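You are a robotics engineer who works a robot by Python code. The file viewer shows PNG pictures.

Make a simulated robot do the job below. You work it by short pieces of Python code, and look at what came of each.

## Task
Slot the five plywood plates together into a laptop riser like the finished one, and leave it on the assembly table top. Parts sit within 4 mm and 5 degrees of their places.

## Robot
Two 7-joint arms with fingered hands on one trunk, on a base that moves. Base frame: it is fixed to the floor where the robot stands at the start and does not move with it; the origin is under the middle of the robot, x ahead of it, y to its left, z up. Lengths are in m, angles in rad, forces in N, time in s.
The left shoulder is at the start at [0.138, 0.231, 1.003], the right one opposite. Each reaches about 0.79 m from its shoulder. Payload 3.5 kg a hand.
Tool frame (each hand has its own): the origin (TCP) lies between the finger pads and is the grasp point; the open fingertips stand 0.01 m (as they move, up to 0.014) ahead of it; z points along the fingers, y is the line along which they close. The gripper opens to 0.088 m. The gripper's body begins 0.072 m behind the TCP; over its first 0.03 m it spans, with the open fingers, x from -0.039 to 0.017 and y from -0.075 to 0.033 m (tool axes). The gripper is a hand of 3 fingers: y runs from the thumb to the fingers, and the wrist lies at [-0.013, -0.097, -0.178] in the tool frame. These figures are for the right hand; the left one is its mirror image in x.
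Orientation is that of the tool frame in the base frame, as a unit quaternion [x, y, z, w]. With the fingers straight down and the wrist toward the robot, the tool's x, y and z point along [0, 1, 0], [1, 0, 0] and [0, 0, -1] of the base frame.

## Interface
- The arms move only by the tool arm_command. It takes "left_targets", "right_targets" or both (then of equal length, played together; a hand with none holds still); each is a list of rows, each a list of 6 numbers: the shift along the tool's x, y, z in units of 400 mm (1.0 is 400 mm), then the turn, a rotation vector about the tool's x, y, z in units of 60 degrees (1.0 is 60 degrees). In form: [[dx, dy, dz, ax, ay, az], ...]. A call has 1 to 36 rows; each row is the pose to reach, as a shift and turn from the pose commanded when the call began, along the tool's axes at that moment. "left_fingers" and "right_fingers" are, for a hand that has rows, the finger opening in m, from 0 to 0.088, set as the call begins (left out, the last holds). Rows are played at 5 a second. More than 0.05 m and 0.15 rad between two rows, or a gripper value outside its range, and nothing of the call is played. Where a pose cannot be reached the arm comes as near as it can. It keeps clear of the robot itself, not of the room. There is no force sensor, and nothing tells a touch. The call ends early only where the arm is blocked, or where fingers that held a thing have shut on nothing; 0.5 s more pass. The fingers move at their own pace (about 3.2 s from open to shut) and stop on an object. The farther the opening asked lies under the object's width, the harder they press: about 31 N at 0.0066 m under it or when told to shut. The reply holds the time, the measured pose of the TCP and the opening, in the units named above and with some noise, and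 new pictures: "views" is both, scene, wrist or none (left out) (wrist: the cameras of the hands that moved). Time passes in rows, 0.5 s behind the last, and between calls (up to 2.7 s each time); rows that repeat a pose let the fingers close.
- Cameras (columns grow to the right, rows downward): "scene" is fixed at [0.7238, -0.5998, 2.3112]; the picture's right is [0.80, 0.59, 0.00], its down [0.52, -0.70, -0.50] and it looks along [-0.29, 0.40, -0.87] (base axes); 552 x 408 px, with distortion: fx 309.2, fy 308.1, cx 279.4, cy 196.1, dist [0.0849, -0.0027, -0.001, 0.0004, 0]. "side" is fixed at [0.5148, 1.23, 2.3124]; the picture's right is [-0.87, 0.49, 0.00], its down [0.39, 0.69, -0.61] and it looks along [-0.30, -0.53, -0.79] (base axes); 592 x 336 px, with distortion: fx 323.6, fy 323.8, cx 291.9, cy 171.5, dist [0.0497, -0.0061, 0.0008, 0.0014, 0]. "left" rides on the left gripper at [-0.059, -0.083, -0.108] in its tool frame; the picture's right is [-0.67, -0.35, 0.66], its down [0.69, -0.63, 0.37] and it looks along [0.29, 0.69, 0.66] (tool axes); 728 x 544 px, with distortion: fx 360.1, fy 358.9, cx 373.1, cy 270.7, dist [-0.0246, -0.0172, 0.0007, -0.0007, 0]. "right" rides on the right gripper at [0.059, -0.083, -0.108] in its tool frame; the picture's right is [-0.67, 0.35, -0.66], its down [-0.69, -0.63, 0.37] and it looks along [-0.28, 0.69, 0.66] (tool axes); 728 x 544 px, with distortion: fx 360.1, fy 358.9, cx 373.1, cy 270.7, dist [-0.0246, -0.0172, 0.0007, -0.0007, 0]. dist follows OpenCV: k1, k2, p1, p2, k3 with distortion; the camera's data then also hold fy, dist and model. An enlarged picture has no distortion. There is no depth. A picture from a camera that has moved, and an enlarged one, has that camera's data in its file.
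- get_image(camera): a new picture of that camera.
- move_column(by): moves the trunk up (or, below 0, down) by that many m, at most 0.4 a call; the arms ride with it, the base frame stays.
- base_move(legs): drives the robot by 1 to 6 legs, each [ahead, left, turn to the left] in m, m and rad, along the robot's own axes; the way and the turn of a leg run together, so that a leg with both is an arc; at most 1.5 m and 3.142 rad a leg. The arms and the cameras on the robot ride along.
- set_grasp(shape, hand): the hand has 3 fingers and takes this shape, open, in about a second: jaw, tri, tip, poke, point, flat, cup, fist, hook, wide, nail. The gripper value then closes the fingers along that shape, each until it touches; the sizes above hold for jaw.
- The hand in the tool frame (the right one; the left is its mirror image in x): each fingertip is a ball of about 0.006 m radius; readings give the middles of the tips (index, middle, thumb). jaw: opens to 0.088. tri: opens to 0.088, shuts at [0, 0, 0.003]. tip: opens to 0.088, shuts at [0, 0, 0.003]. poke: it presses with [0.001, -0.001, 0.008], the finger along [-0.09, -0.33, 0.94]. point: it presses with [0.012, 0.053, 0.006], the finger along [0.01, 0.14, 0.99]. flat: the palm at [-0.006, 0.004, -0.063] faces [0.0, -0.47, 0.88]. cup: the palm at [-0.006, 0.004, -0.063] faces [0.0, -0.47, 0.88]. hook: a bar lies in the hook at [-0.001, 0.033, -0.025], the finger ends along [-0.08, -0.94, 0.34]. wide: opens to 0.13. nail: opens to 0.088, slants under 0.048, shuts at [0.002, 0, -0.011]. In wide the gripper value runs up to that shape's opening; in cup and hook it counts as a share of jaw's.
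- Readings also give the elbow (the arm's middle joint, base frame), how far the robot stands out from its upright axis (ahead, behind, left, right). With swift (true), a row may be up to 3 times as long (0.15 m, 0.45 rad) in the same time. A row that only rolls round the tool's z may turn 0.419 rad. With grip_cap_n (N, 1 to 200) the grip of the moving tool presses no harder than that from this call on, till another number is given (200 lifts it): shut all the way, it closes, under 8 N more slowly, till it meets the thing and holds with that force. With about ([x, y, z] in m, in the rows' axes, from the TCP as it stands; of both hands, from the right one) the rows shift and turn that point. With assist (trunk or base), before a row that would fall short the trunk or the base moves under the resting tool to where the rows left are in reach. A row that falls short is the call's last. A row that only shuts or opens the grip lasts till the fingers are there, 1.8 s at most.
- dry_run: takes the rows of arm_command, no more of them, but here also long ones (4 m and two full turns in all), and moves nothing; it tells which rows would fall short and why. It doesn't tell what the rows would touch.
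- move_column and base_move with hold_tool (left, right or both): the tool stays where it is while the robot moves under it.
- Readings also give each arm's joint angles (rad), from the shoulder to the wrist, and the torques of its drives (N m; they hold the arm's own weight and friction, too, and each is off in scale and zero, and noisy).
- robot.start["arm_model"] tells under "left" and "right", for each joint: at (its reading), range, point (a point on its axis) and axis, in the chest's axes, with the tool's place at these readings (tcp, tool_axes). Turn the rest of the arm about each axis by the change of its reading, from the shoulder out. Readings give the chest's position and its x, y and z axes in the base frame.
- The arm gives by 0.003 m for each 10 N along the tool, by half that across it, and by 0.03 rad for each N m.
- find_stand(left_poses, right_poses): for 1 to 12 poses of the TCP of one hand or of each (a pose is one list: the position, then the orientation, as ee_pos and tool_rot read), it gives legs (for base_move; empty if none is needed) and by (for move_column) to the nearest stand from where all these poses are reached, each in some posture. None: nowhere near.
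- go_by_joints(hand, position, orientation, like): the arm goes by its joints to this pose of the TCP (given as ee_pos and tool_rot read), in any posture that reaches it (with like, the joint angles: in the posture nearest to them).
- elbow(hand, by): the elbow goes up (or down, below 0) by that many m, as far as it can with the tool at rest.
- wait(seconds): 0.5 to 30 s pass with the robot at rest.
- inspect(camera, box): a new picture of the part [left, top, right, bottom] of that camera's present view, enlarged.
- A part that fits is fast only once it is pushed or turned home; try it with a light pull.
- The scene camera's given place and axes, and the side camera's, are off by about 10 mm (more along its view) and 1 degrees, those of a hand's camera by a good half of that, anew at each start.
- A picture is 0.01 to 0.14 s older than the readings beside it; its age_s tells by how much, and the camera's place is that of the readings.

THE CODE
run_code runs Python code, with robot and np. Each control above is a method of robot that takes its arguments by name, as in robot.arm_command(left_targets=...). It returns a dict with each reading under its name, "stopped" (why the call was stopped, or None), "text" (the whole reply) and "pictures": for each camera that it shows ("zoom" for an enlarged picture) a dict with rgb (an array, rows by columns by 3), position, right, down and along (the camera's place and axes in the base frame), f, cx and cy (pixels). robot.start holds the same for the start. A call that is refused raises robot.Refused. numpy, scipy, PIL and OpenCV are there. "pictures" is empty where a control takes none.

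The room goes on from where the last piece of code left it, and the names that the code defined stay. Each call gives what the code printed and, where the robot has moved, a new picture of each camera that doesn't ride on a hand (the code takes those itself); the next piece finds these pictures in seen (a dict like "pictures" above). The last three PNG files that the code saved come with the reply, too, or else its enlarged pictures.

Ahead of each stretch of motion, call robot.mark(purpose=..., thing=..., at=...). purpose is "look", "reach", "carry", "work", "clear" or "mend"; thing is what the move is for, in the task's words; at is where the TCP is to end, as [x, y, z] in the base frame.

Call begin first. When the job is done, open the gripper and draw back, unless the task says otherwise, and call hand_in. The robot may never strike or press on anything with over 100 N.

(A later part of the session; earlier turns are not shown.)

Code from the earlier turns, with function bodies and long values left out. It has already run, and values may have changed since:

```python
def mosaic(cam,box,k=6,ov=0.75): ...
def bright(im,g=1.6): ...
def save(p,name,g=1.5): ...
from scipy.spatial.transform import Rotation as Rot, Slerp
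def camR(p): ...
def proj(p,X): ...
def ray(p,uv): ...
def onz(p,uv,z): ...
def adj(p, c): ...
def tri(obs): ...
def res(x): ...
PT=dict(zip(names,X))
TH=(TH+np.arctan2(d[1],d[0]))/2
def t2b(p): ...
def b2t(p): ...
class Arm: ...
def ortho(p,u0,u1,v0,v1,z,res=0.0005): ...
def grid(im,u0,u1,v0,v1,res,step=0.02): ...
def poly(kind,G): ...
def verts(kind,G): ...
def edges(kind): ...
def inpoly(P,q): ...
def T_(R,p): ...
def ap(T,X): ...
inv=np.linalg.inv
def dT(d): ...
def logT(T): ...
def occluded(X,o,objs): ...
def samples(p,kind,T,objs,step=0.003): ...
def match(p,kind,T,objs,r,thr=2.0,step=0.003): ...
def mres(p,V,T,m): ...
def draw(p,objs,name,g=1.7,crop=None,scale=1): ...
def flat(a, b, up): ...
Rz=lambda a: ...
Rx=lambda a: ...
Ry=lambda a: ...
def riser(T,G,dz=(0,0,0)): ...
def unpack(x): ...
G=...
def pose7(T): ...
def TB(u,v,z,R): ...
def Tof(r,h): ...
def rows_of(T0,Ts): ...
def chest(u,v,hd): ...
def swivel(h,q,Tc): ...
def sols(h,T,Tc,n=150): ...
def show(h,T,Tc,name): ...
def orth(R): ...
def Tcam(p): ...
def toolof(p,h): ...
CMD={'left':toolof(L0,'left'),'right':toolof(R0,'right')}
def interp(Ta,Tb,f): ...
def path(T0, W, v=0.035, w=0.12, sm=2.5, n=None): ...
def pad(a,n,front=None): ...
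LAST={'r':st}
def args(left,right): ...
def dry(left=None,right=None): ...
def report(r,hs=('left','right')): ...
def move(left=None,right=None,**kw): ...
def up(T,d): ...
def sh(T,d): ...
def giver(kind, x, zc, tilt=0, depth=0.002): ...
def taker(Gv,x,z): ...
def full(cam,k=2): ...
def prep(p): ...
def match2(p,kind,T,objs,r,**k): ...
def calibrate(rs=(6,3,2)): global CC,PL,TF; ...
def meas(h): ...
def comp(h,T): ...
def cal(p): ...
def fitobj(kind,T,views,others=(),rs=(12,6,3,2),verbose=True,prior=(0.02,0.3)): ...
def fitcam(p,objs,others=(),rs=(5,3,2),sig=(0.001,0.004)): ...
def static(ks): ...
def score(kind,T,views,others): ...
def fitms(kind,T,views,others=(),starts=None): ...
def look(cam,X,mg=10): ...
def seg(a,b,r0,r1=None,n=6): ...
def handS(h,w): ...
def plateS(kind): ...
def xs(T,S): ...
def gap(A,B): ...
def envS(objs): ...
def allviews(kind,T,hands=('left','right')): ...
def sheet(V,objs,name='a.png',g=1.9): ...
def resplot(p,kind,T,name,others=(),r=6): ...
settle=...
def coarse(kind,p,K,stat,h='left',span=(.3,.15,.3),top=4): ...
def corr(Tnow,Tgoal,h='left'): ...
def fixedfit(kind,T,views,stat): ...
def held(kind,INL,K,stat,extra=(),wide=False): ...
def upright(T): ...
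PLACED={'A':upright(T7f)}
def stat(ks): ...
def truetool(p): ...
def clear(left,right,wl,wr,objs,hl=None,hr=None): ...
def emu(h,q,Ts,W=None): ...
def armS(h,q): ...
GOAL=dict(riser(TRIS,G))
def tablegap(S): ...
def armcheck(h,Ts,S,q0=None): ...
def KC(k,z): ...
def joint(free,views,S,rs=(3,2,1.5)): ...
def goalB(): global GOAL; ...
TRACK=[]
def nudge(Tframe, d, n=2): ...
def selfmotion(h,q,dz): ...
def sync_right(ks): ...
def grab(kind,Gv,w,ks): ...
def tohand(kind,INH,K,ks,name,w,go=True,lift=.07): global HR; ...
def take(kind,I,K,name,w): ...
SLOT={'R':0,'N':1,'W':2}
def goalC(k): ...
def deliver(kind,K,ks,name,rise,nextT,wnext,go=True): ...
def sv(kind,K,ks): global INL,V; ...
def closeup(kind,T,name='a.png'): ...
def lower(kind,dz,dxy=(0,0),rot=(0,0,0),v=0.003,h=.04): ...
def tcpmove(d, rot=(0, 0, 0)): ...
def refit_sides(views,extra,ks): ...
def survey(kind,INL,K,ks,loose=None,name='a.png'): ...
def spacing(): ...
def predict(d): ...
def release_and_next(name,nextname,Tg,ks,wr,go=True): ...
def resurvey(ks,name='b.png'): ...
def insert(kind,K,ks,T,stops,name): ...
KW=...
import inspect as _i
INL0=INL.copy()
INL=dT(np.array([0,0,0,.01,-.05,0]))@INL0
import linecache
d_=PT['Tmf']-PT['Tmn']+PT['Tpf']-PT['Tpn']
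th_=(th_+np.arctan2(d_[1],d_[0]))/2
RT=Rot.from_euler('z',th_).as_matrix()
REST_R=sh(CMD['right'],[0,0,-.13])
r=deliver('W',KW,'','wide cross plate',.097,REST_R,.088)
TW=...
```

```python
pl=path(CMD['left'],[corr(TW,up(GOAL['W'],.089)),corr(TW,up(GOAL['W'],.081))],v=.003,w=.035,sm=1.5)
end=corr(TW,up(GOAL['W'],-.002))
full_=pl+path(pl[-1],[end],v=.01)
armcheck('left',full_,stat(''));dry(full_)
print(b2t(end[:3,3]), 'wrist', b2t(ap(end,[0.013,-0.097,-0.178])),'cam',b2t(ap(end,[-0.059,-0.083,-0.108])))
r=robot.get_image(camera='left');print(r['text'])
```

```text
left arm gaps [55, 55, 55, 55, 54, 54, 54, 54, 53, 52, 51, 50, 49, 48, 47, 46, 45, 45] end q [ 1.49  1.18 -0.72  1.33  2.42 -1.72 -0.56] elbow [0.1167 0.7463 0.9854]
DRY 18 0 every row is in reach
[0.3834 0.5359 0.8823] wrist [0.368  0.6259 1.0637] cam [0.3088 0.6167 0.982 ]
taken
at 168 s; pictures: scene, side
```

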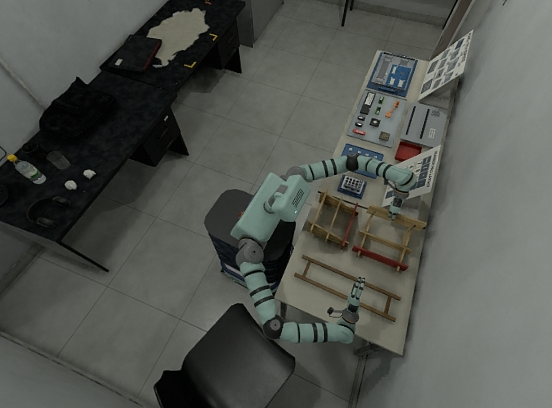

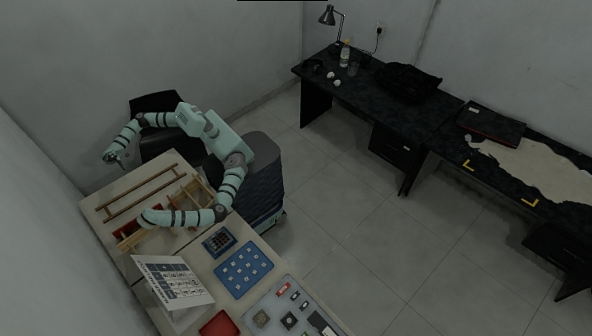

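```python
r=move(left=pl)
TW=sv('W',KW,'');spacing()
```

```text
t 172.2 stopped None chest [0.2487, -0.0867, 0.9942] [("left joints allow a turn about the tool's z of", [0.349, -3.316])]
left uvz [0.3835 0.5366 0.9643] err mm/mrad [ -0.1  -0.7   1.   -6.   -0.4 -10.3] grip 0.0052 
   q [1.689, 1.192, -0.756, 1.267, 2.545, -1.883, -0.414] tq [14.9, 5.41, 6.36, 0.3, 0.24, 0.35, -0.01] elbow [0.1209 0.7371 1.0262] 
   tips [[-0.0046, 0.0063, 0.0029], [0.0108, 0.0055, 0.0023], [0.0003, -0.0105, 0.0018]]
fit W n 339 med 0.19 inl 0.92 moved [-0.  -0.  -0.   0.1 -0.1  0.1]
   score 265 from guess [  0.1   1.6   0.3  35.6 -11.1  19.4]
fit W n 566 med 0.11 inl 0.96 moved [ 0.   0.1  0.   2.4 -0.2 -0.1]
joint {'left:A': (160, 95), 'left:B': (139, 80), 'left:N': (3, 100), 'left:R': (119, 100), 'left:W': (333, 92), 'scene:A': (263, 97), 'scene:B': (261, 93), 'scene:N': (306, 98), 'scene:R': (304, 98), 'scene:W': (351, 98), 'side:A': (167, 94), 'side:B': (133, 89), 'side:N': (28, 96), 'side:R': (177, 100), 'side:W': (210, 91)}
A moved [-0.71  0.08 -0.57  1.39  0.33  0.83]
B moved [-0.19  0.17  0.37  2.24 -0.18  0.13]
N moved [ 0.1   0.06 -0.11  0.06  0.94  0.41]
R moved [ 0.04  0.02 -0.01  0.15 -0.69 -0.23]
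in hand [ -0.   -2.4  -1.3  -7.8 -96.1 -25.1]
>> to goal [ 0.06  1.24 82.8  23.29 -6.33 20.52]  tool vs cmd [-0.11 -0.95  2.21 -5.32  0.35 -7.38]
   slot A along cross (u) -0.07  across (v) 3.19  over side slot bottom 47.5 lean 0.3
   slot B along cross (u) 0.19  across (v) -0.65  over side slot bottom 45.7 lean 0.2
   spacing at the feet (R,N,W): [190.01 190.12 190.23] shift -1.89
at 176 s; pictures: scene, side, a.png
```

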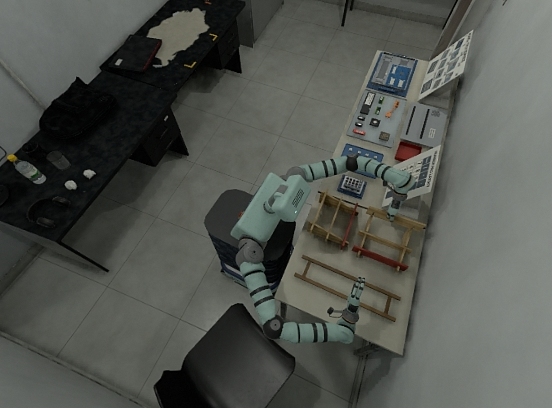

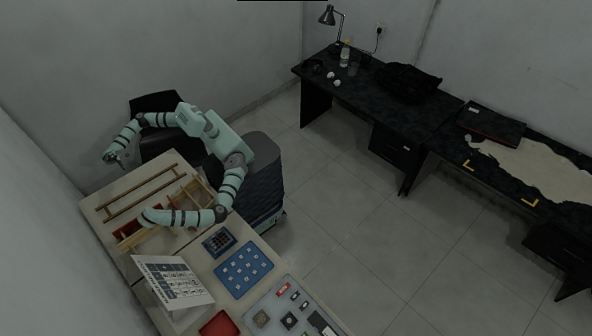

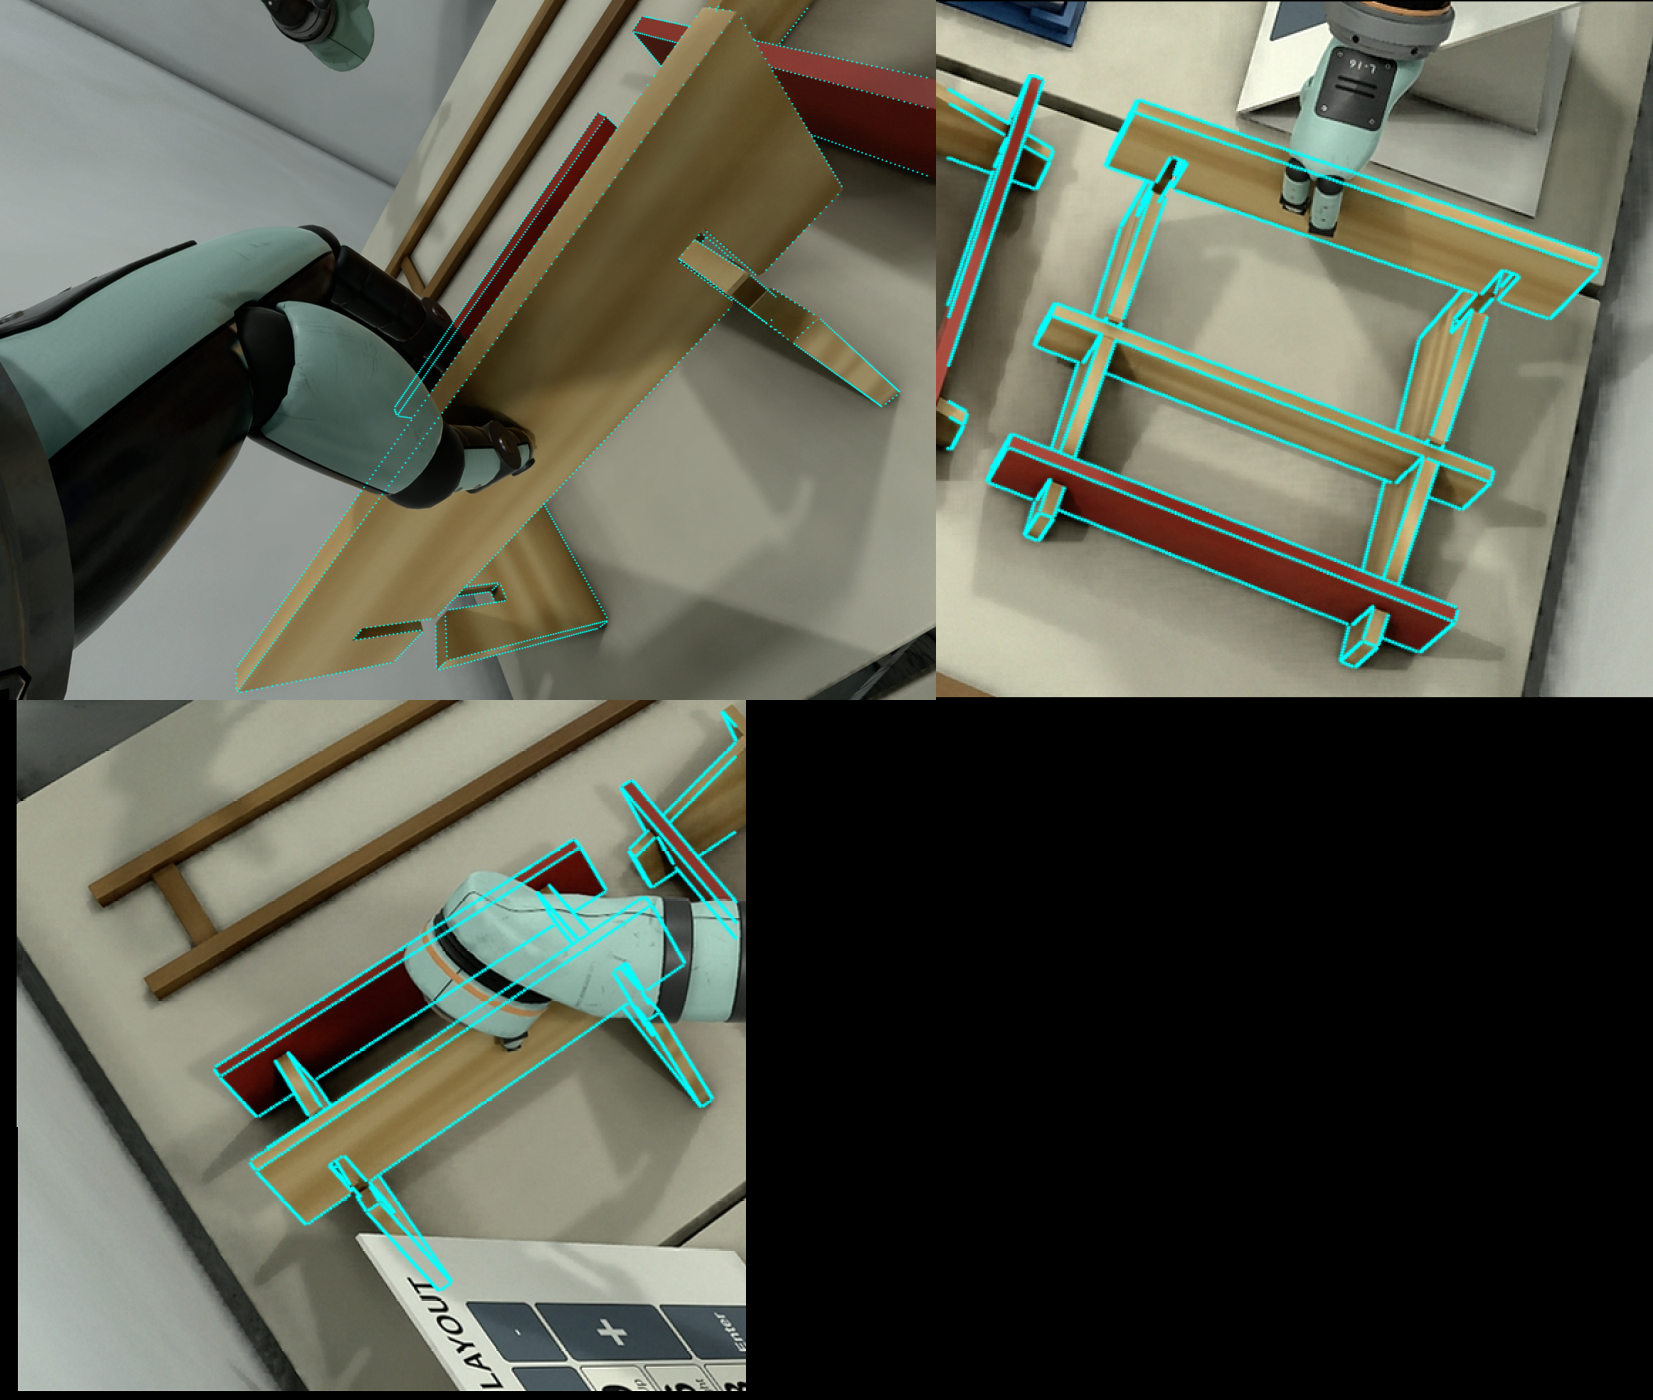

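```python
r=move(left=path(CMD['left'],[corr(TW,up(GOAL['W'],.0802))],v=.003,w=.02,sm=1.2))
TW=sv('W',KW,'');spacing();closeup('W',TW)
```

```text
t 178.6 stopped None chest [0.2488, -0.0866, 0.9942] [("left joints allow a turn about the tool's z of", [0.349, -2.793])]
left uvz [0.3833 0.5369 0.9613] err mm/mrad [-0.6 -0.7  1.6 -1.9  0.7 -5.9] grip 0.0048 
   q [1.682, 1.187, -0.749, 1.25, 2.571, -1.895, -0.436] tq [14.3, 6.21, 6.47, 0.49, 0.25, 0.37, -0.04] elbow [0.1204 0.7342 1.0255] 
   tips [[-0.0046, 0.0063, 0.0029], [0.0108, 0.0055, 0.0023], [0.0003, -0.0105, 0.0018]]
fit W n 335 med 0.16 inl 0.94 moved [-0. -0. -0.  0. -0.  0.]
   score 259 from guess [ 0.   0.6  0.2  4.7 -4.1 17.7]
fit W n 546 med 0.12 inl 0.97 moved [0.  0.2 0.1 3.2 0.5 0.1]
joint {'left:A': (159, 93), 'left:B': (167, 68), 'left:N': (2, 100), 'left:R': (115, 100), 'left:W': (329, 93), 'scene:A': (261, 97), 'scene:B': (263, 95), 'scene:N': (306, 98), 'scene:R': (305, 98), 'scene:W': (354, 97), 'side:A': (166, 93), 'side:B': (127, 91), 'side:N': (46, 97), 'side:R': (192, 98), 'side:W': (193, 92)}
A moved [-0.    0.02 -0.01  0.23  0.14  0.04]
B moved [-0.07 -0.08 -0.06 -1.27 -0.02  0.16]
N moved [ 0.01 -0.02  0.02 -0.19 -0.68 -0.39]
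R moved [-0.01  0.   -0.01  0.16  0.02 -0.02]
in hand [ -0.2  -2.4  -1.4  -1.  -92.2 -42.1]
>> to goal [-0.37  0.84 81.15 11.04 -3.57 16.  ]  tool vs cmd [-0.34 -0.93  1.42  0.21 -0.64 -4.8 ]
   slot A along cross (u) -0.52  across (v) 2.37  over side slot bottom 45.5 lean 0.5
   slot B along cross (u) -0.19  across (v) -0.61  over side slot bottom 44.4 lean -1.1
   spacing at the feet (R,N,W): [189.9  190.02 190.14] shift -1.86
at 185 s; pictures: scene, side, a.png
```

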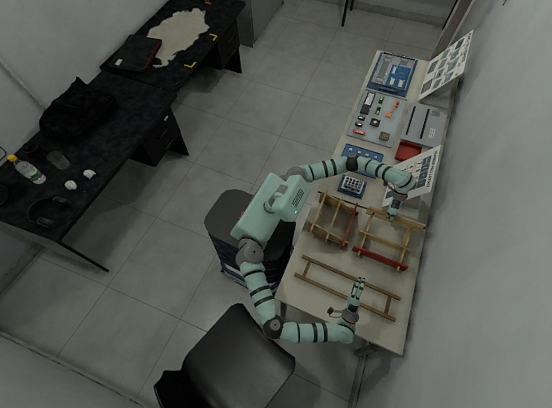

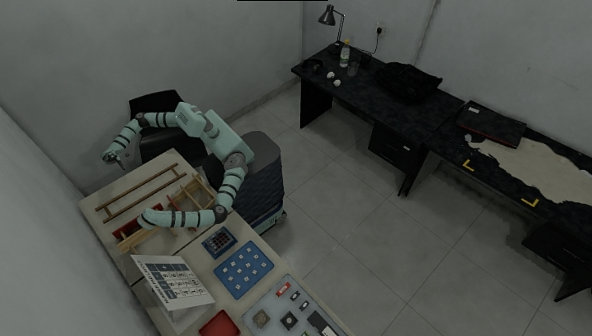

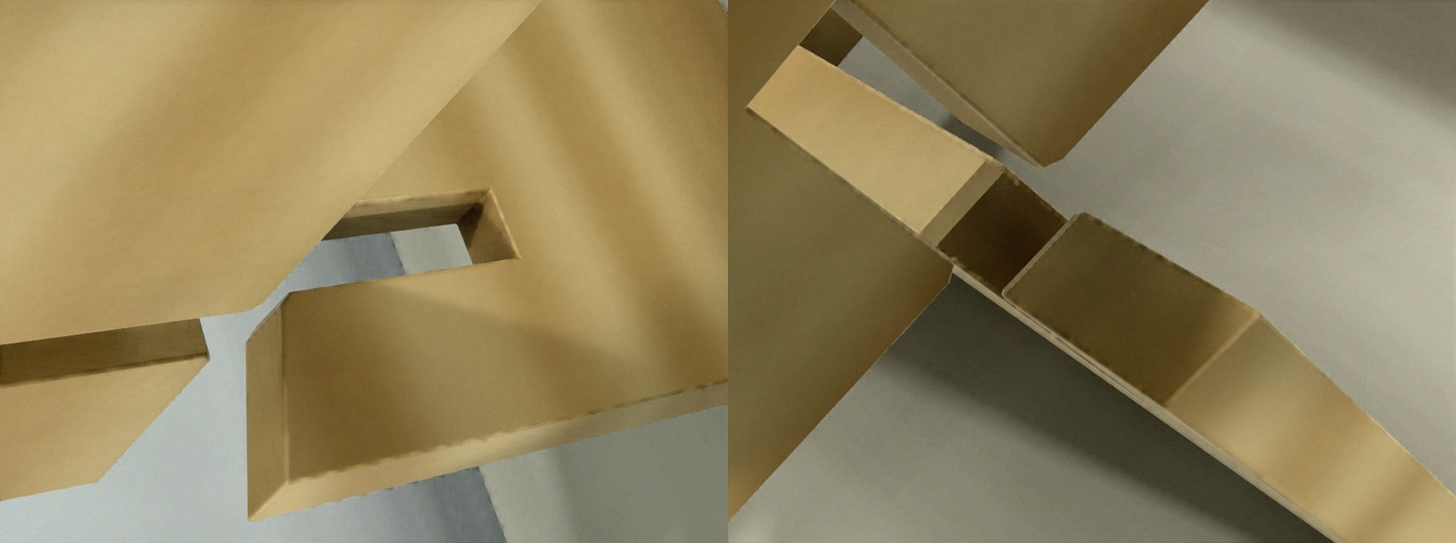

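```python
S_=stat('')
for i in range(4):
    p=prep(full('left'));T=fitms('W',toolof(p,'left')@INL,[p],S_);I=inv(toolof(p,'left'))@T
    print('   in hand',np.round(logT(I@KW)*1000,1))
TW=sv('W',KW,'');spacing();closeup('W',TW)
```

```text
fit W n 288 med 0.2 inl 0.89 moved [-0.   0.  -0.   0.1 -0.1  0.1]
   score 176 from guess [ 0.  -0.   0.1 -1.2 -0.4 -0. ]
   in hand [ -0.2  -2.5  -1.5  -2.2 -91.7 -42.2]
fit W n 327 med 0.22 inl 0.85 moved [ 0.  -0.   0.  -0.2  0.  -0. ]
   score 185 from guess [ -1.3  -0.7  -0.9   0.6  40.  -45.4]
   in hand [   0.4   -2.6   -1.3   -6.6 -132.     3.1]
fit W n 344 med 0.18 inl 0.92 moved [-0. -0. -0.  0. -0.  0.]
   score 260 from guess [ -1.1  -0.5  -0.9   0.7  24.7 -17.5]
   in hand [  -0.2   -2.2   -1.    -2.9 -116.9  -24.6]
fit W n 311 med 0.19 inl 0.93 moved [-0.   0.   0.   0.   0.1 -0. ]
   score 230 from guess [-1.3  1.3 -0.5 26.9 23.3 19.8]
   in hand [  -0.4   -2.1   -1.4   27.5 -116.1  -58.7]
fit W n 319 med 0.3 inl 0.73 moved [-0.   0.   0.  -0.2  0.1 -0. ]
   score 186 from guess [-1.1  1.7  0.5 15.7 15.6 27.2]
fit W n 580 med 0.11 inl 0.96 moved [ 0.  -0.   0.   0.1 -0.   0.1]
joint {'left:A': (149, 88), 'left:B': (172, 69), 'left:N': (2, 100), 'left:R': (105, 89), 'left:W': (309, 74), 'scene:A': (266, 97), 'scene:B': (261, 95), 'scene:N': (306, 98), 'scene:R': (305, 99), 'scene:W': (359, 97), 'side:A': (168, 95), 'side:B': (127, 92), 'side:N': (47, 100), 'side:R': (191, 98), 'side:W': (214, 94)}
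A moved [-0.08  0.01 -0.02  0.08  0.17  0.01]
B moved [-0.06 -0.   -0.08 -0.04  1.77 -0.09]
N moved [-0.02 -0.02  0.05  0.2  -0.04  0.06]
R moved [-0.02  0.01  0.01  0.26  0.43  0.15]
in hand [  -0.4   -2.8   -2.2   17.4 -108.2  -67.3]
>> to goal [-1.1   2.06 81.02 29.9   6.63 47.73]  tool vs cmd [-0.33 -0.87  1.49  0.12 -0.7  -4.75]
   slot A along cross (u) -1.30  across (v) 6.61  over side slot bottom 44.4 lean 0.6
   slot B along cross (u) -0.83  across (v) -2.49  over side slot bottom 45.2 lean -1.1
   spacing at the feet (R,N,W): [189.9  190.01 190.12] shift -1.86
at 202 s; pictures: a.png
```

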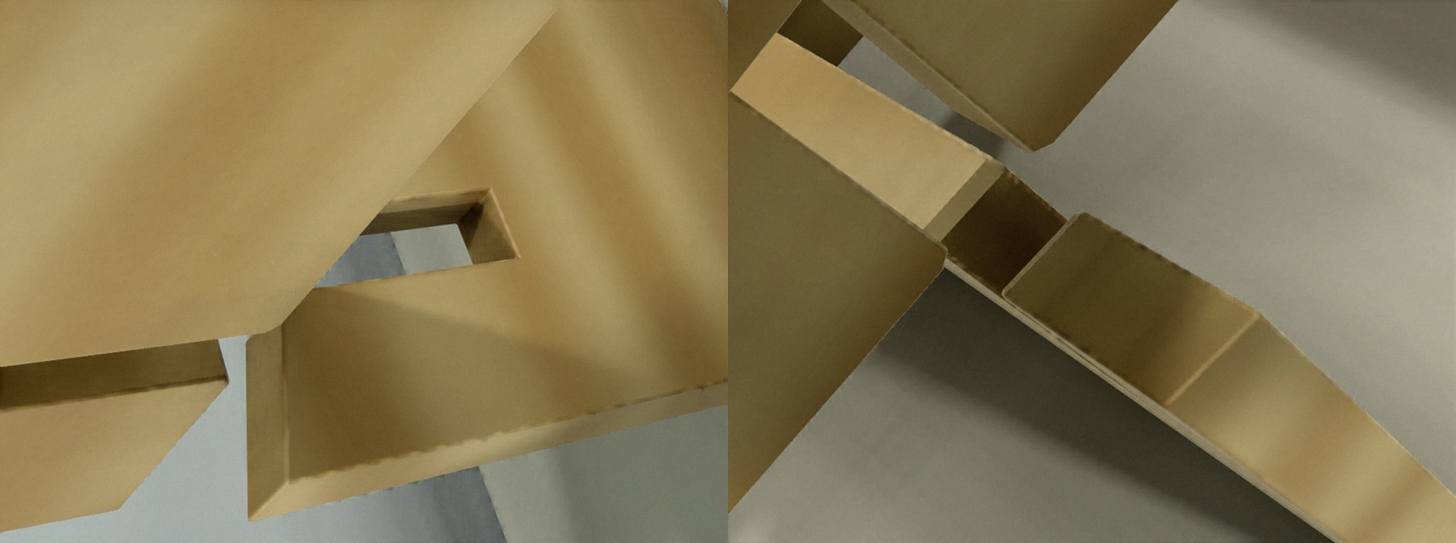

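```python
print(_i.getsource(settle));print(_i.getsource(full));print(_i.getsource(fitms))
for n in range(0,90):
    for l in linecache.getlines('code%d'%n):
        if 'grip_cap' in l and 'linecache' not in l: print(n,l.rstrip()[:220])
PP=[]
for i in range(12):
    r=robot.get_image(camera='left');p=r['pictures']['left'];p['cam']='left';PP.append(p)
    if i==0: print({k:v for k,v in r.items() if k!='pictures'})
import io,contextlib
for p in PP:
    with contextlib.redirect_stdout(io.StringIO()):
        q=prep(p);T=fitms('W',toolof(q,'left')@INL,[q],S_)
    I=inv(toolof(q,'left'))@T;print('   in hand',np.round(logT(I@KW)*1000,1))
```

```text
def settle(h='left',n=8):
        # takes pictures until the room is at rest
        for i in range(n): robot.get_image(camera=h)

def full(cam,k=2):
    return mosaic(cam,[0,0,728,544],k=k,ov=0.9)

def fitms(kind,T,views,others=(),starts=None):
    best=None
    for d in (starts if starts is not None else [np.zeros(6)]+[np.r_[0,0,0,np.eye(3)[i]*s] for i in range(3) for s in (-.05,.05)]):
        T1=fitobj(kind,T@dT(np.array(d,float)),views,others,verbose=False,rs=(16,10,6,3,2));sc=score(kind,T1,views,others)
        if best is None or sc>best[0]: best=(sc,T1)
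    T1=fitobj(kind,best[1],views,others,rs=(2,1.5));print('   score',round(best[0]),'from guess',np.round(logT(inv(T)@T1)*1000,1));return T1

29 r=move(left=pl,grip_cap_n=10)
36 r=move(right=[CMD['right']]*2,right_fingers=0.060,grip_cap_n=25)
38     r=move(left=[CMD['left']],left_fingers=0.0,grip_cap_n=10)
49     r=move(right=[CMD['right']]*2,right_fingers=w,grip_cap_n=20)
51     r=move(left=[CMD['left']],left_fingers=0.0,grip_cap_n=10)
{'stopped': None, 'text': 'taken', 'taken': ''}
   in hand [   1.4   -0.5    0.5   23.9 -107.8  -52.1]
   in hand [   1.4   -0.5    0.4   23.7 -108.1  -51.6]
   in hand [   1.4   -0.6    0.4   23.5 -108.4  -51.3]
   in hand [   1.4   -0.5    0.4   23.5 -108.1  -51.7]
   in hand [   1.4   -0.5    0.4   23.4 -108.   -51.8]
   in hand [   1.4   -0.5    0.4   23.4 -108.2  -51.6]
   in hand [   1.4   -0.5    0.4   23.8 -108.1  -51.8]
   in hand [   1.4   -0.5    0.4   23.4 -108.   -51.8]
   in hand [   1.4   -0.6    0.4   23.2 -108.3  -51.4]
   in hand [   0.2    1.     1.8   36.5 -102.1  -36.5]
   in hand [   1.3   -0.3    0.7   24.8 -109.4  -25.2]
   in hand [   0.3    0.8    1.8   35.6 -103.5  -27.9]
at 205 s; pictures: none, as the robot has not moved
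```

```python
def inhand(verbose=False):
    p=robot.inspect(camera='left',box=[0,0,728,544])['pictures']['zoom'];p['cam']='left'
    return p
def fitin(p,I0):
    with contextlib.redirect_stdout(io.StringIO()):
        q=prep(p);T=fitms('W',toolof(q,'left')@I0,[q],S_)
    return inv(toolof(q,'left'))@T
LOG=[]
for i in range(12):
    r=robot.wait(seconds=.5);LAST['r']=r;LOG.append((r,inhand()))
tk=[k for k in r if 'left' in k];print(tk)
for r,p in LOG:
    I=fitin(p,INL)
    print(r['time_s'],[r[k] for k in tk if 'tip' in k or 'grip' in k or 'finger' in k],np.round(logT(I@KW)*1000,1))
save(LOG[-1][1]['rgb'],'a.png') if False else None
```

```text
['left_ee_pos', 'left_tool_rot', 'left_grip_width', 'left_shape', 'left_fingertips', 'left_joint angles', 'left_joint torques', 'left_elbow', 'trunk travel left (down, up)']
207.9 [0.0054, [[-0.0046, 0.0063, 0.0029], [0.0094, 0.0051, 0.0028], [0.0003, -0.0105, 0.0018]]] [   0.1   -2.5   -1.5   13.9 -107.3  -36.5]
208.7 [0.0054, [[-0.0046, 0.0063, 0.0029], [0.0094, 0.0051, 0.0028], [0.0003, -0.0105, 0.0018]]] [   0.1   -2.5   -1.5   13.9 -107.3  -36.6]
209.4 [0.0054, [[-0.0046, 0.0063, 0.0029], [0.0094, 0.0051, 0.0028], [0.0003, -0.0105, 0.0018]]] [   0.1   -2.5   -1.4   13.9 -107.3  -36.5]
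210.2 [0.0054, [[-0.0046, 0.0063, 0.0029], [0.0094, 0.0051, 0.0028], [0.0003, -0.0105, 0.0018]]] [   0.1   -2.4   -1.4   14.  -107.2  -36.5]
210.9 [0.0054, [[-0.0046, 0.0063, 0.0029], [0.0094, 0.0051, 0.0028], [0.0003, -0.0105, 0.0018]]] [   0.    -2.4   -1.4   12.7 -107.   -40.1]
211.7 [0.0054, [[-0.0046, 0.0063, 0.0029], [0.0094, 0.0051, 0.0028], [-0.0001, -0.0118, 0.0018]]] [  -0.2   -2.5   -1.4    9.8 -104.5  -57.8]
212.4 [0.0054, [[-0.0046, 0.0063, 0.0029], [0.0094, 0.0051, 0.0028], [-0.0001, -0.0118, 0.0018]]] [  -0.2   -2.5   -1.4    9.8 -104.9  -57.9]
213.2 [0.0054, [[-0.0046, 0.0063, 0.0029], [0.0094, 0.0051, 0.0028], [-0.0001, -0.0118, 0.0018]]] [  -0.2   -2.5   -1.4    9.7 -104.9  -57.9]
213.9 [0.0054, [[-0.0046, 0.0063, 0.0029], [0.0094, 0.0051, 0.0028], [-0.0001, -0.0118, 0.0018]]] [  -0.2   -2.5   -1.4    9.9 -105.   -57.8]
214.7 [0.0054, [[-0.0046, 0.0063, 0.0029], [0.0094, 0.0051, 0.0028], [-0.0001, -0.0118, 0.0018]]] [  -0.3   -2.4   -1.4   11.7 -105.7  -53.2]
215.4 [0.0048, [[-0.0046, 0.0063, 0.0029], [0.0077, 0.0047, 0.0024], [0.0002, -0.0112, 0.0014]]] [  -0.2   -2.3   -1.2   11.1 -123.   -25. ]
216.2 [0.0048, [[-0.0046, 0.0063, 0.0029], [0.0077, 0.0047, 0.0024], [0.0002, -0.0112, 0.0014]]] [  -0.2   -2.3   -1.2   11.2 -122.2  -25.2]
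at 216 s; pictures: scene, side, 2050_zoom.png, 2052_zoom.png, 2054_zoom.png
```

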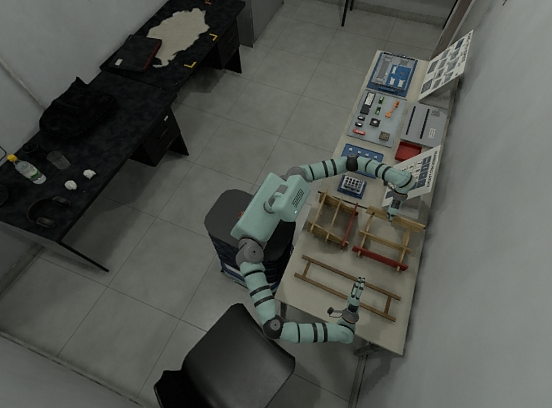

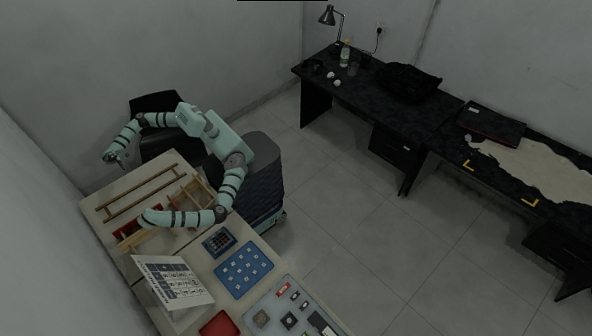

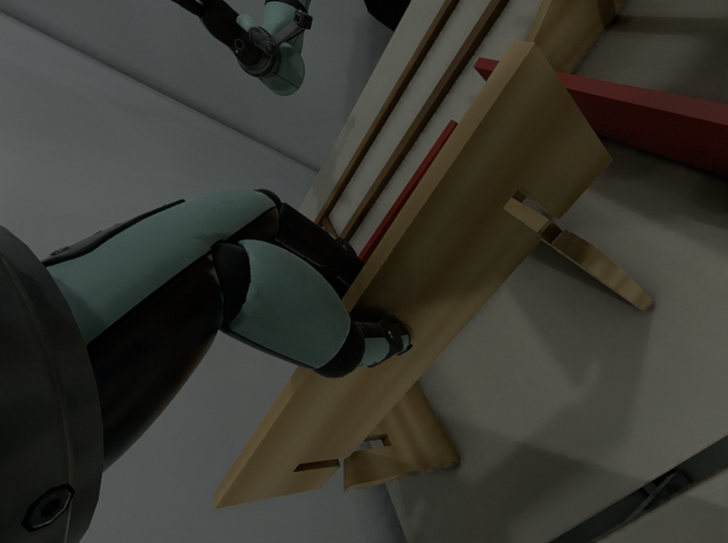

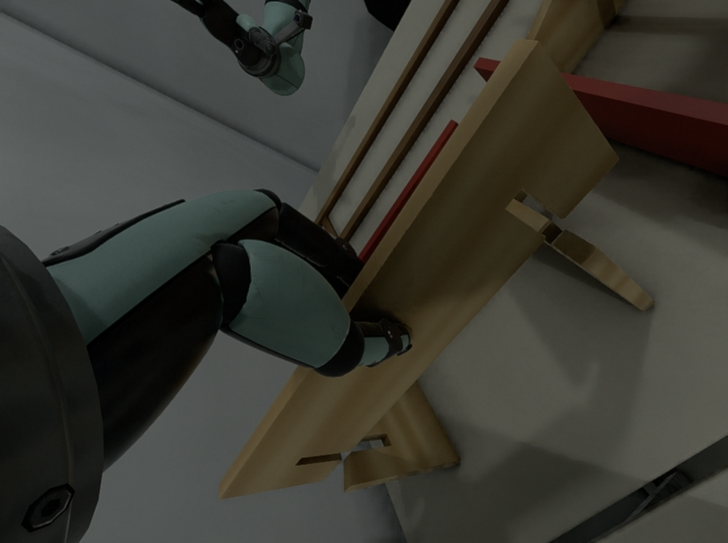

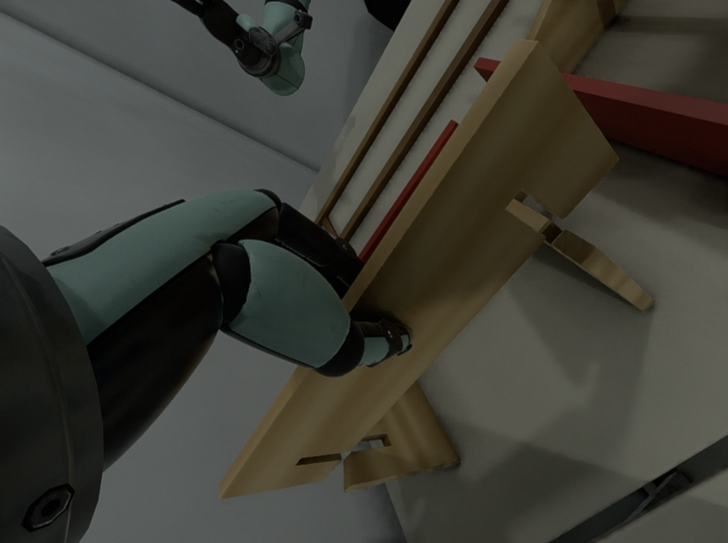

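```python
import time
def quick():
    # in-hand pose from one picture, with the tool's true place from the last survey
    global INL
    t0=time.time();q=prep(inhand());Tt=toolof(q,'left')
    T=fitobj('W',Tt@INL,[q],S_,verbose=False,rs=(12,7,4,2,1.5));sc=score('W',T,[q],S_);I=inv(Tt)@T
    c,tt,_=TRACK[-1];Tw=CMD['left']@inv(c)@tt@I
    print('quick %.2fs score %d in hand'%(time.time()-t0,sc),np.round(logT(I@KW)*1000,1),'to goal',np.round(logT(inv(GOAL['W'])@Tw)*1000,1))
    INL=I;return Tw,sc
INL=fitin(inhand(),INL)
ok=False
for i in range(6):
    Ta,s1=quick();Tb,s2=quick();dd=logT(inv(Ta)@Tb)*1000;e=logT(inv(GOAL['W'])@Tb)*1000
    if np.abs(dd[3:]).max()<3 and np.abs(dd[:3]).max()<.4 and abs(e[0])<2.5 and abs(e[1])<3.5 and np.abs(e[3:]).max()<50: ok=True;break
if ok:
    robot.mark(purpose='work',thing='wide cross plate',at=list(map(float,(GOAL['W']@inv(INL))[:3,3])))
    r=move(left=[corr(Tb,up(GOAL['W'],z)) for z in (.0802,.079,.077,.0745,.0715,.069,.068)])
    quick()
    TW=sv('W',KW,'');spacing();closeup('W',TW)
```

```text
quick 2.69s score 284 in hand [  -0.2   -2.3   -1.2    3.6 -113.6  -66.7] to goal [-1.3  1.2 80.6 12.8 17.8 41.8]
quick 1.68s score 294 in hand [  -0.1   -2.1   -1.5   31.9 -118.9  -53. ] to goal [-1.5  2.2 80.8 42.5 22.8 31.5]
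quick 1.72s score 290 in hand [  -0.    -2.1   -1.5   37.3 -119.4  -52.8] to goal [-1.5  2.5 80.9 48.  23.2 32. ]
quick 1.67s score 284 in hand [  -0.    -2.1   -1.5   37.7 -119.1  -52.9] to goal [-1.5  2.5 80.9 48.3 22.9 32.1]
t 221.8 stopped None chest [0.2487, -0.0866, 0.9942] [("left joints allow a turn about the tool's z of", [0.524, -2.793])]
left uvz [0.384  0.5377 0.9505] err mm/mrad [ 0.2 -1.1 -0.7  1.3 -1.6 -6.4] grip 0.0064 
   q [1.613, 1.192, -0.703, 1.267, 2.567, -1.845, -0.518] tq [14.23, 6.11, 6.42, 0.57, 0.26, 0.36, -0.03] elbow [0.1191 0.7417 1.0132] 
   tips [[-0.0046, 0.0063, 0.0029], [0.0103, 0.004, 0.0015], [0.0002, -0.0112, 0.0014]]
quick 1.65s score 278 in hand [  -0.1   -2.    -1.5   42.3 -130.8  -54.6] to goal [-0.6  0.1 67.7  4.7 11.6  2.1]
fit W n 331 med 0.19 inl 0.87 moved [ 0.   0.   0.  -0.1  0.  -0.1]
   score 242 from guess [  0.   -1.9  -0.6 -42.9   9.  -16.9]
fit W n 572 med 0.1 inl 0.97 moved [ 0.1  0.1 -0.1  1.9 -1.3 -0.5]
joint {'left:A': (156, 91), 'left:B': (173, 83), 'left:N': (1, 0), 'left:R': (112, 100), 'left:W': (323, 87), 'scene:A': (243, 97), 'scene:B': (258, 96), 'scene:N': (308, 97), 'scene:R': (305, 99), 'scene:W': (356, 95), 'side:A': (168, 94), 'side:B': (125, 94), 'side:N': (106, 100), 'side:R': (240, 100), 'side:W': (212, 97)}
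A moved [ 0.03 -0.06 -0.   -1.26 -0.17 -0.03]
B moved [-0.03 -0.   -0.01  1.77 -0.5  -0.23]
N moved [ 0.13  0.06 -0.14 -0.31 -1.22 -0.8 ]
R moved [ 0.04 -0.02 -0.   -0.66 -0.52 -0.22]
in hand [   0.2   -2.4   -0.9   -2.7 -138.8  -43.8]
>> to goal [ -0.09  -1.39  67.17 -36.54  19.97 -14.76]  tool vs cmd [ 0.15 -1.18  1.46  1.78 -0.13 -4.73]
   slot A along cross (u) -0.16  across (v) -2.82  over side slot bottom 29.2 lean -0.7
   slot B along cross (u) -0.04  across (v) 0.05  over side slot bottom 32.7 lean 0.6
   spacing at the feet (R,N,W): [189.98 190.07 190.16] shift -1.76
at 228 s; pictures: scene, side, a.png
```

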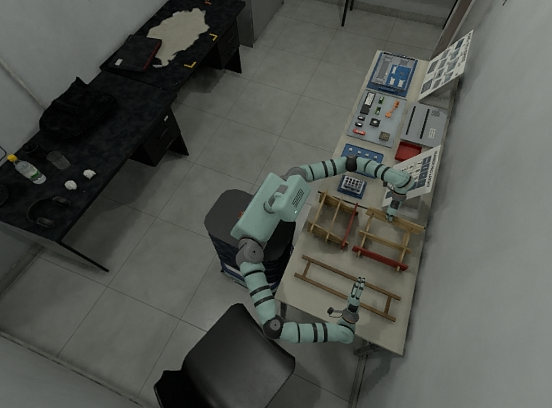

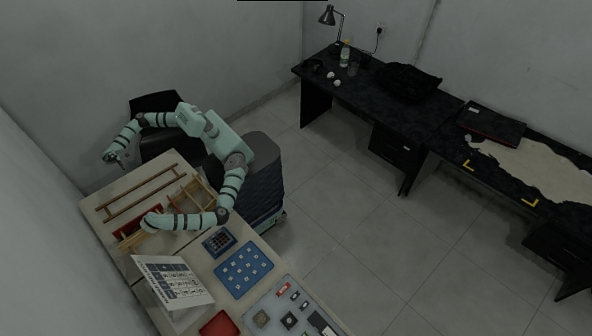

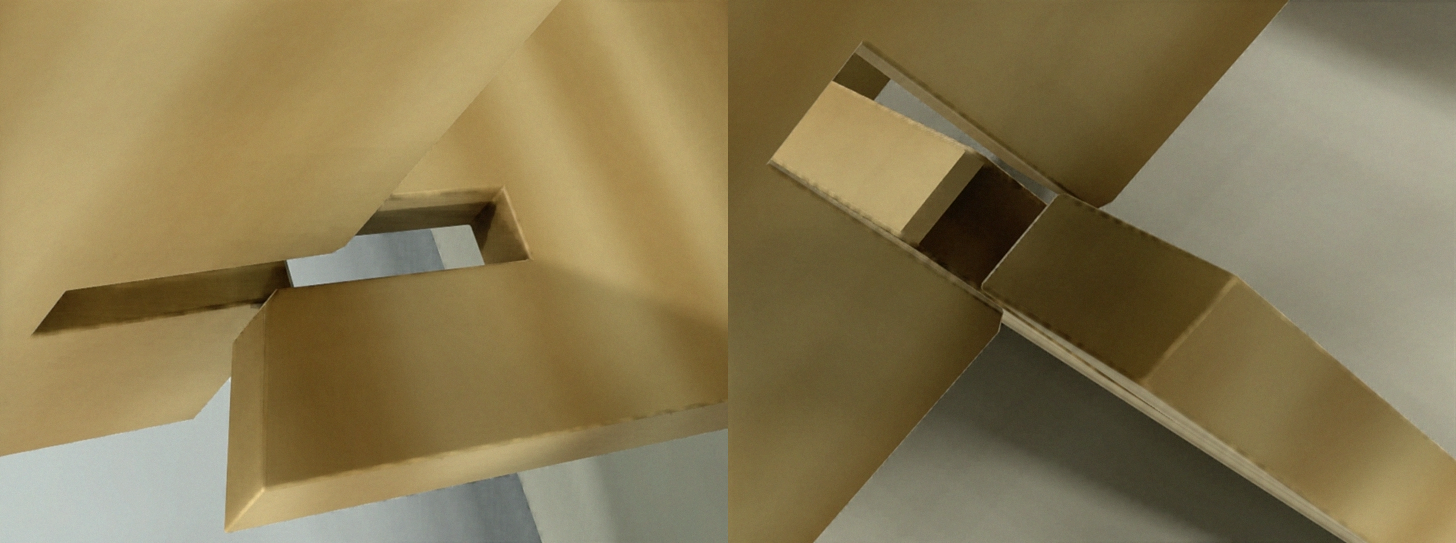

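```python
def steady(n=6,lim=(2.5,4,70)):
    Ta,s1=quick()
    for i in range(n):
        Tb,s2=quick();dd=logT(inv(Ta)@Tb)*1000;e=logT(inv(GOAL['W'])@Tb)*1000;Ta=Tb
        if np.abs(dd[3:]).max()<3 and np.abs(dd[:3]).max()<.4 and abs(e[0])<lim[0] and abs(e[1])<lim[1] and np.abs(e[3:]).max()<lim[2] and s2>230: return Tb
GV=lambda z: up(GOAL['W'],z)@dT(np.array([0,-.0001,0,0,0,0]))
INL=fitin(inhand(),INL)
Tb=steady()
if Tb is not None:
    r=move(left=[corr(Tb,GV(z)) for z in (.066,.063,.059,.055,.051,.048,.046)])
    Tb=steady()
    for s,sg in (('A',1),('B',-1)):
        print(s,np.round((ap(inv(PLACED[s])@Tb,[sg*G['cs'],0,.0362])-[G['x%d'%SLOT['W']],0,G['b%d'%SLOT['W']]])*1000,2))
```

```text
quick 3.31s score 276 in hand [   0.3   -1.7   -1.    15.9 -147.7  -43.2] to goal [ -0.5  -1.2  67.1 -17.9  28.3 -12.9]
quick 1.83s score 281 in hand [   0.2   -1.6   -0.9   15.8 -147.2  -44.5] to goal [ -0.5  -1.3  67.  -18.2  27.9 -11.7]
t 233.6 stopped None chest [0.2487, -0.0866, 0.9942] [("left joints allow a turn about the tool's z of", [0.524, -2.618])]
left uvz [0.3834 0.5369 0.9263] err mm/mrad [-0.2 -0.3  1.9 -3.1  2.4 -4. ] grip 0.0048 
   q [1.539, 1.204, -0.677, 1.342, 2.491, -1.763, -0.555] tq [14.4, 6.89, 6.58, 0.52, 0.28, 0.37, -0.03] elbow [0.116  0.7494 0.9993] 
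   tips [[-0.0036, 0.0067, 0.0028], [0.0097, 0.0064, 0.0029], [0.0002, -0.0112, 0.0014]]
quick 1.79s score 260 in hand [   0.3   -1.5   -0.8   18.9 -161.1  -42.5] to goal [-0.5 -0.1 45.6  3.7 13.7 -1.6]
quick 2.04s score 257 in hand [   0.2   -1.5   -0.7   18.6 -160.4  -42.1] to goal [-0.6 -0.2 45.5  3.4 13.1 -2. ]
A [-0.47  0.12 44.42]
B [-0.09  0.09 46.61]
at 234 s; pictures: scene, side, 2091_zoom.png, 2094_zoom.png, 2095_zoom.png
```

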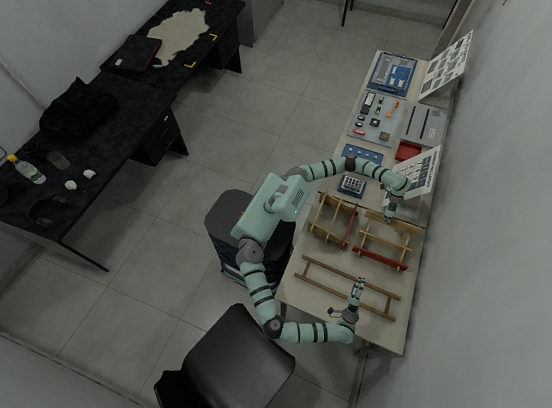

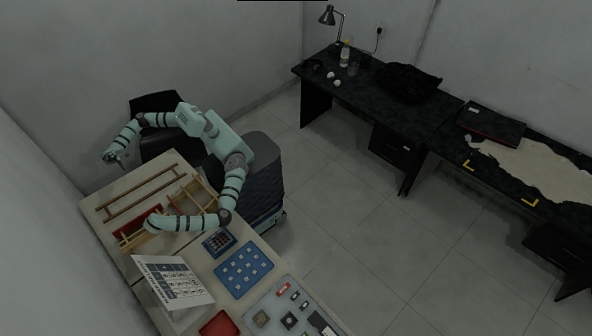

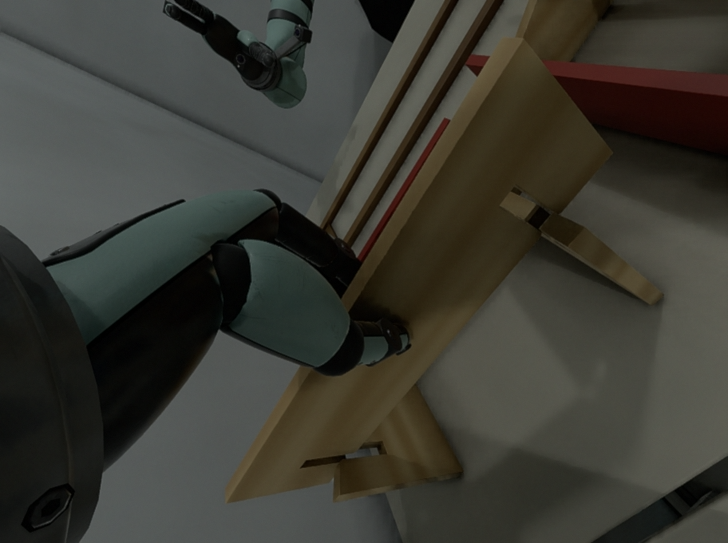

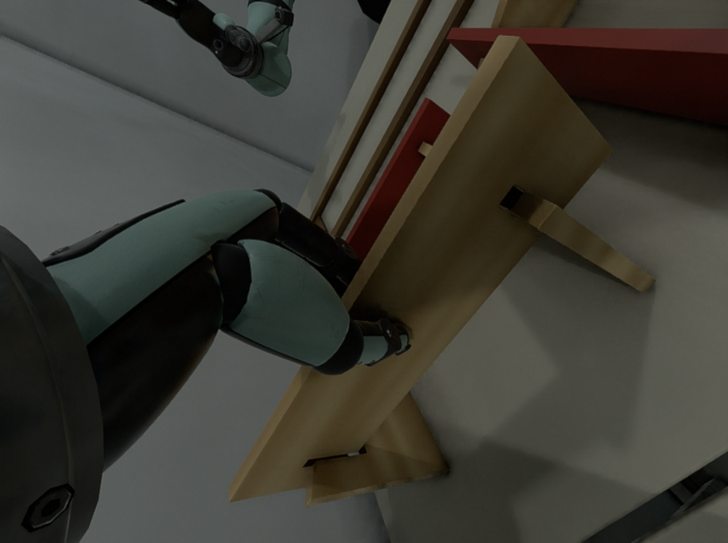

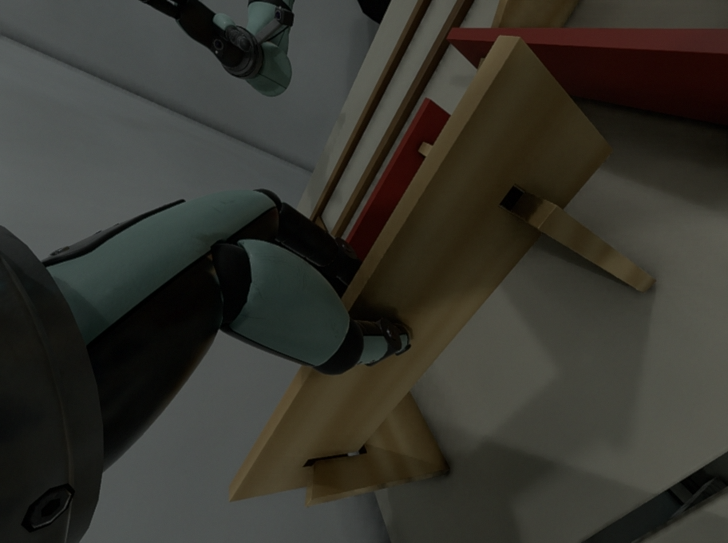

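```python
TW=sv('W',KW,'');spacing()
INL=fitin(inhand(),INL)
Tb=steady()
def ends(T):
    for s,sg in (('A',1),('B',-1)):
        print(s,np.round((ap(inv(PLACED[s])@T,[sg*G['cs'],0,.0362])-[G['x%d'%SLOT['W']],0,G['b%d'%SLOT['W']]])*1000,2))
if Tb is not None:
    ends(Tb)
    r=move(left=[corr(Tb,GV(z)) for z in (.0448,.0437,.042,.040,.038,.0355,.033,.031,.030)])
    TW=sv('W',KW,'');spacing();ends(TW);closeup('W',TW)
```

```text
fit W n 296 med 0.17 inl 0.92 moved [ 0. -0.  0. -0. -0.  0.]
   score 234 from guess [-0.1  0.2  0.2  2.7  1.3 -2.4]
fit W n 539 med 0.08 inl 0.95 moved [ 0.   0.2  0.   3.6 -0.1  0. ]
joint {'left:A': (127, 92), 'left:B': (135, 82), 'left:R': (109, 99), 'left:W': (294, 92), 'scene:A': (232, 97), 'scene:B': (243, 90), 'scene:N': (305, 98), 'scene:R': (306, 98), 'scene:W': (325, 95), 'side:A': (165, 92), 'side:B': (125, 87), 'side:N': (132, 99), 'side:R': (247, 99), 'side:W': (211, 95)}
A moved [ 0.08 -0.03  0.03 -2.74 -0.23  0.03]
B moved [ 0.07  0.   -0.02 -1.83  1.19 -0.37]
N moved [-0.13  0.12 -0.01  1.91 -0.36  0.12]
R moved [-0.02 -0.03  0.01 -0.65 -0.36  0.  ]
in hand [   0.3   -1.5   -1.    20.8 -161.8  -39.3]
>> to goal [-0.21 -0.68 45.56  2.07 11.35 -7.02]  tool vs cmd [ 0.27 -0.88  1.76 -3.24  3.06 -2.64]
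   slot A along cross (u) -0.20  across (v) -1.34  over side slot bottom 8.3 lean -3.4
   slot B along cross (u) -0.18  across (v) -0.02  over side slot bottom 10.4 lean -1.2
   spacing at the feet (R,N,W): [190.05 190.1  190.16] shift -1.68
quick 2.78s score 262 in hand [  -0.3   -1.5   -0.9   19.9 -159.8  -39. ] to goal [-0.6 -0.8 45.5  0.5  9.4 -7.5]
quick 1.70s score 261 in hand [  -0.3   -1.5   -0.9   19.6 -159.9  -39. ] to goal [-0.6 -0.8 45.5  0.3  9.5 -7.6]
A [-1.48  0.13 44.62]
B [-0.11  0.19 46.31]
t 245.1 stopped None chest [0.2487, -0.0866, 0.9942] [("left joints allow a turn about the tool's z of", [0.698, -2.618])]
left uvz [0.3841 0.5377 0.9121] err mm/mrad [ 0.6 -0.6  0.6  0.4 -1.4 -4.4] grip 0.0048 
   q [1.492, 1.211, -0.665, 1.375, 2.454, -1.716, -0.576] tq [13.51, 7.53, 6.91, 0.75, 0.28, 0.4, 0.0] elbow [0.1114 0.7491 0.9892] 
   tips [[-0.0049, 0.0053, 0.0032], [0.0088, 0.0064, 0.0032], [0.0002, -0.0112, 0.0014]]
fit W n 272 med 0.16 inl 0.88 moved [-0.  -0.  -0.   0.4 -0.2  0.3]
   score 207 from guess [ 0.3 -0.  -0.1  2.7 -4.2 -3.5]
fit W n 511 med 0.1 inl 0.96 moved [ 0.   0.2 -0.   3.6 -0.6  0. ]
joint {'left:A': (114, 87), 'left:B': (156, 88), 'left:N': (60, 96), 'left:R': (119, 99), 'left:W': (269, 83), 'scene:A': (235, 97), 'scene:B': (244, 94), 'scene:N': (303, 98), 'scene:R': (306, 98), 'scene:W': (306, 95), 'side:A': (172, 94), 'side:B': (126, 90), 'side:N': (157, 100), 'side:R': (261, 99), 'side:W': (199, 96)}
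A moved [ 0.18  0.03 -0.19 -5.23 -1.4   1.74]
B moved [ 0.82  0.09  0.32 -4.91  0.03  1.39]
N moved [-0.34  0.36  0.14 -0.59  1.21 -2.87]
R moved [-0.13  0.42  0.08 -0.65  0.43 -3.56]
in hand [  -0.2   -1.5   -0.7   21.9 -155.7  -35.1]
>> to goal [-0.23  0.31 29.97  7.86  0.03  1.33]  tool vs cmd [-0.59 -1.45  1.29  1.31 -1.19 -2.57]
   slot A along cross (u) -0.29  across (v) 0.43  over side slot bottom -6.0 lean -8.7
   slot B along cross (u) -0.25  across (v) 0.19  over side slot bottom -6.5 lean -6.1
   spacing at the feet (R,N,W): [190.14 190.17 190.2 ] shift -2.59
A [ 0.21 -0.02 30.22]
B [-0.13  0.04 29.72]
at 251 s; pictures: scene, side, a.png
```

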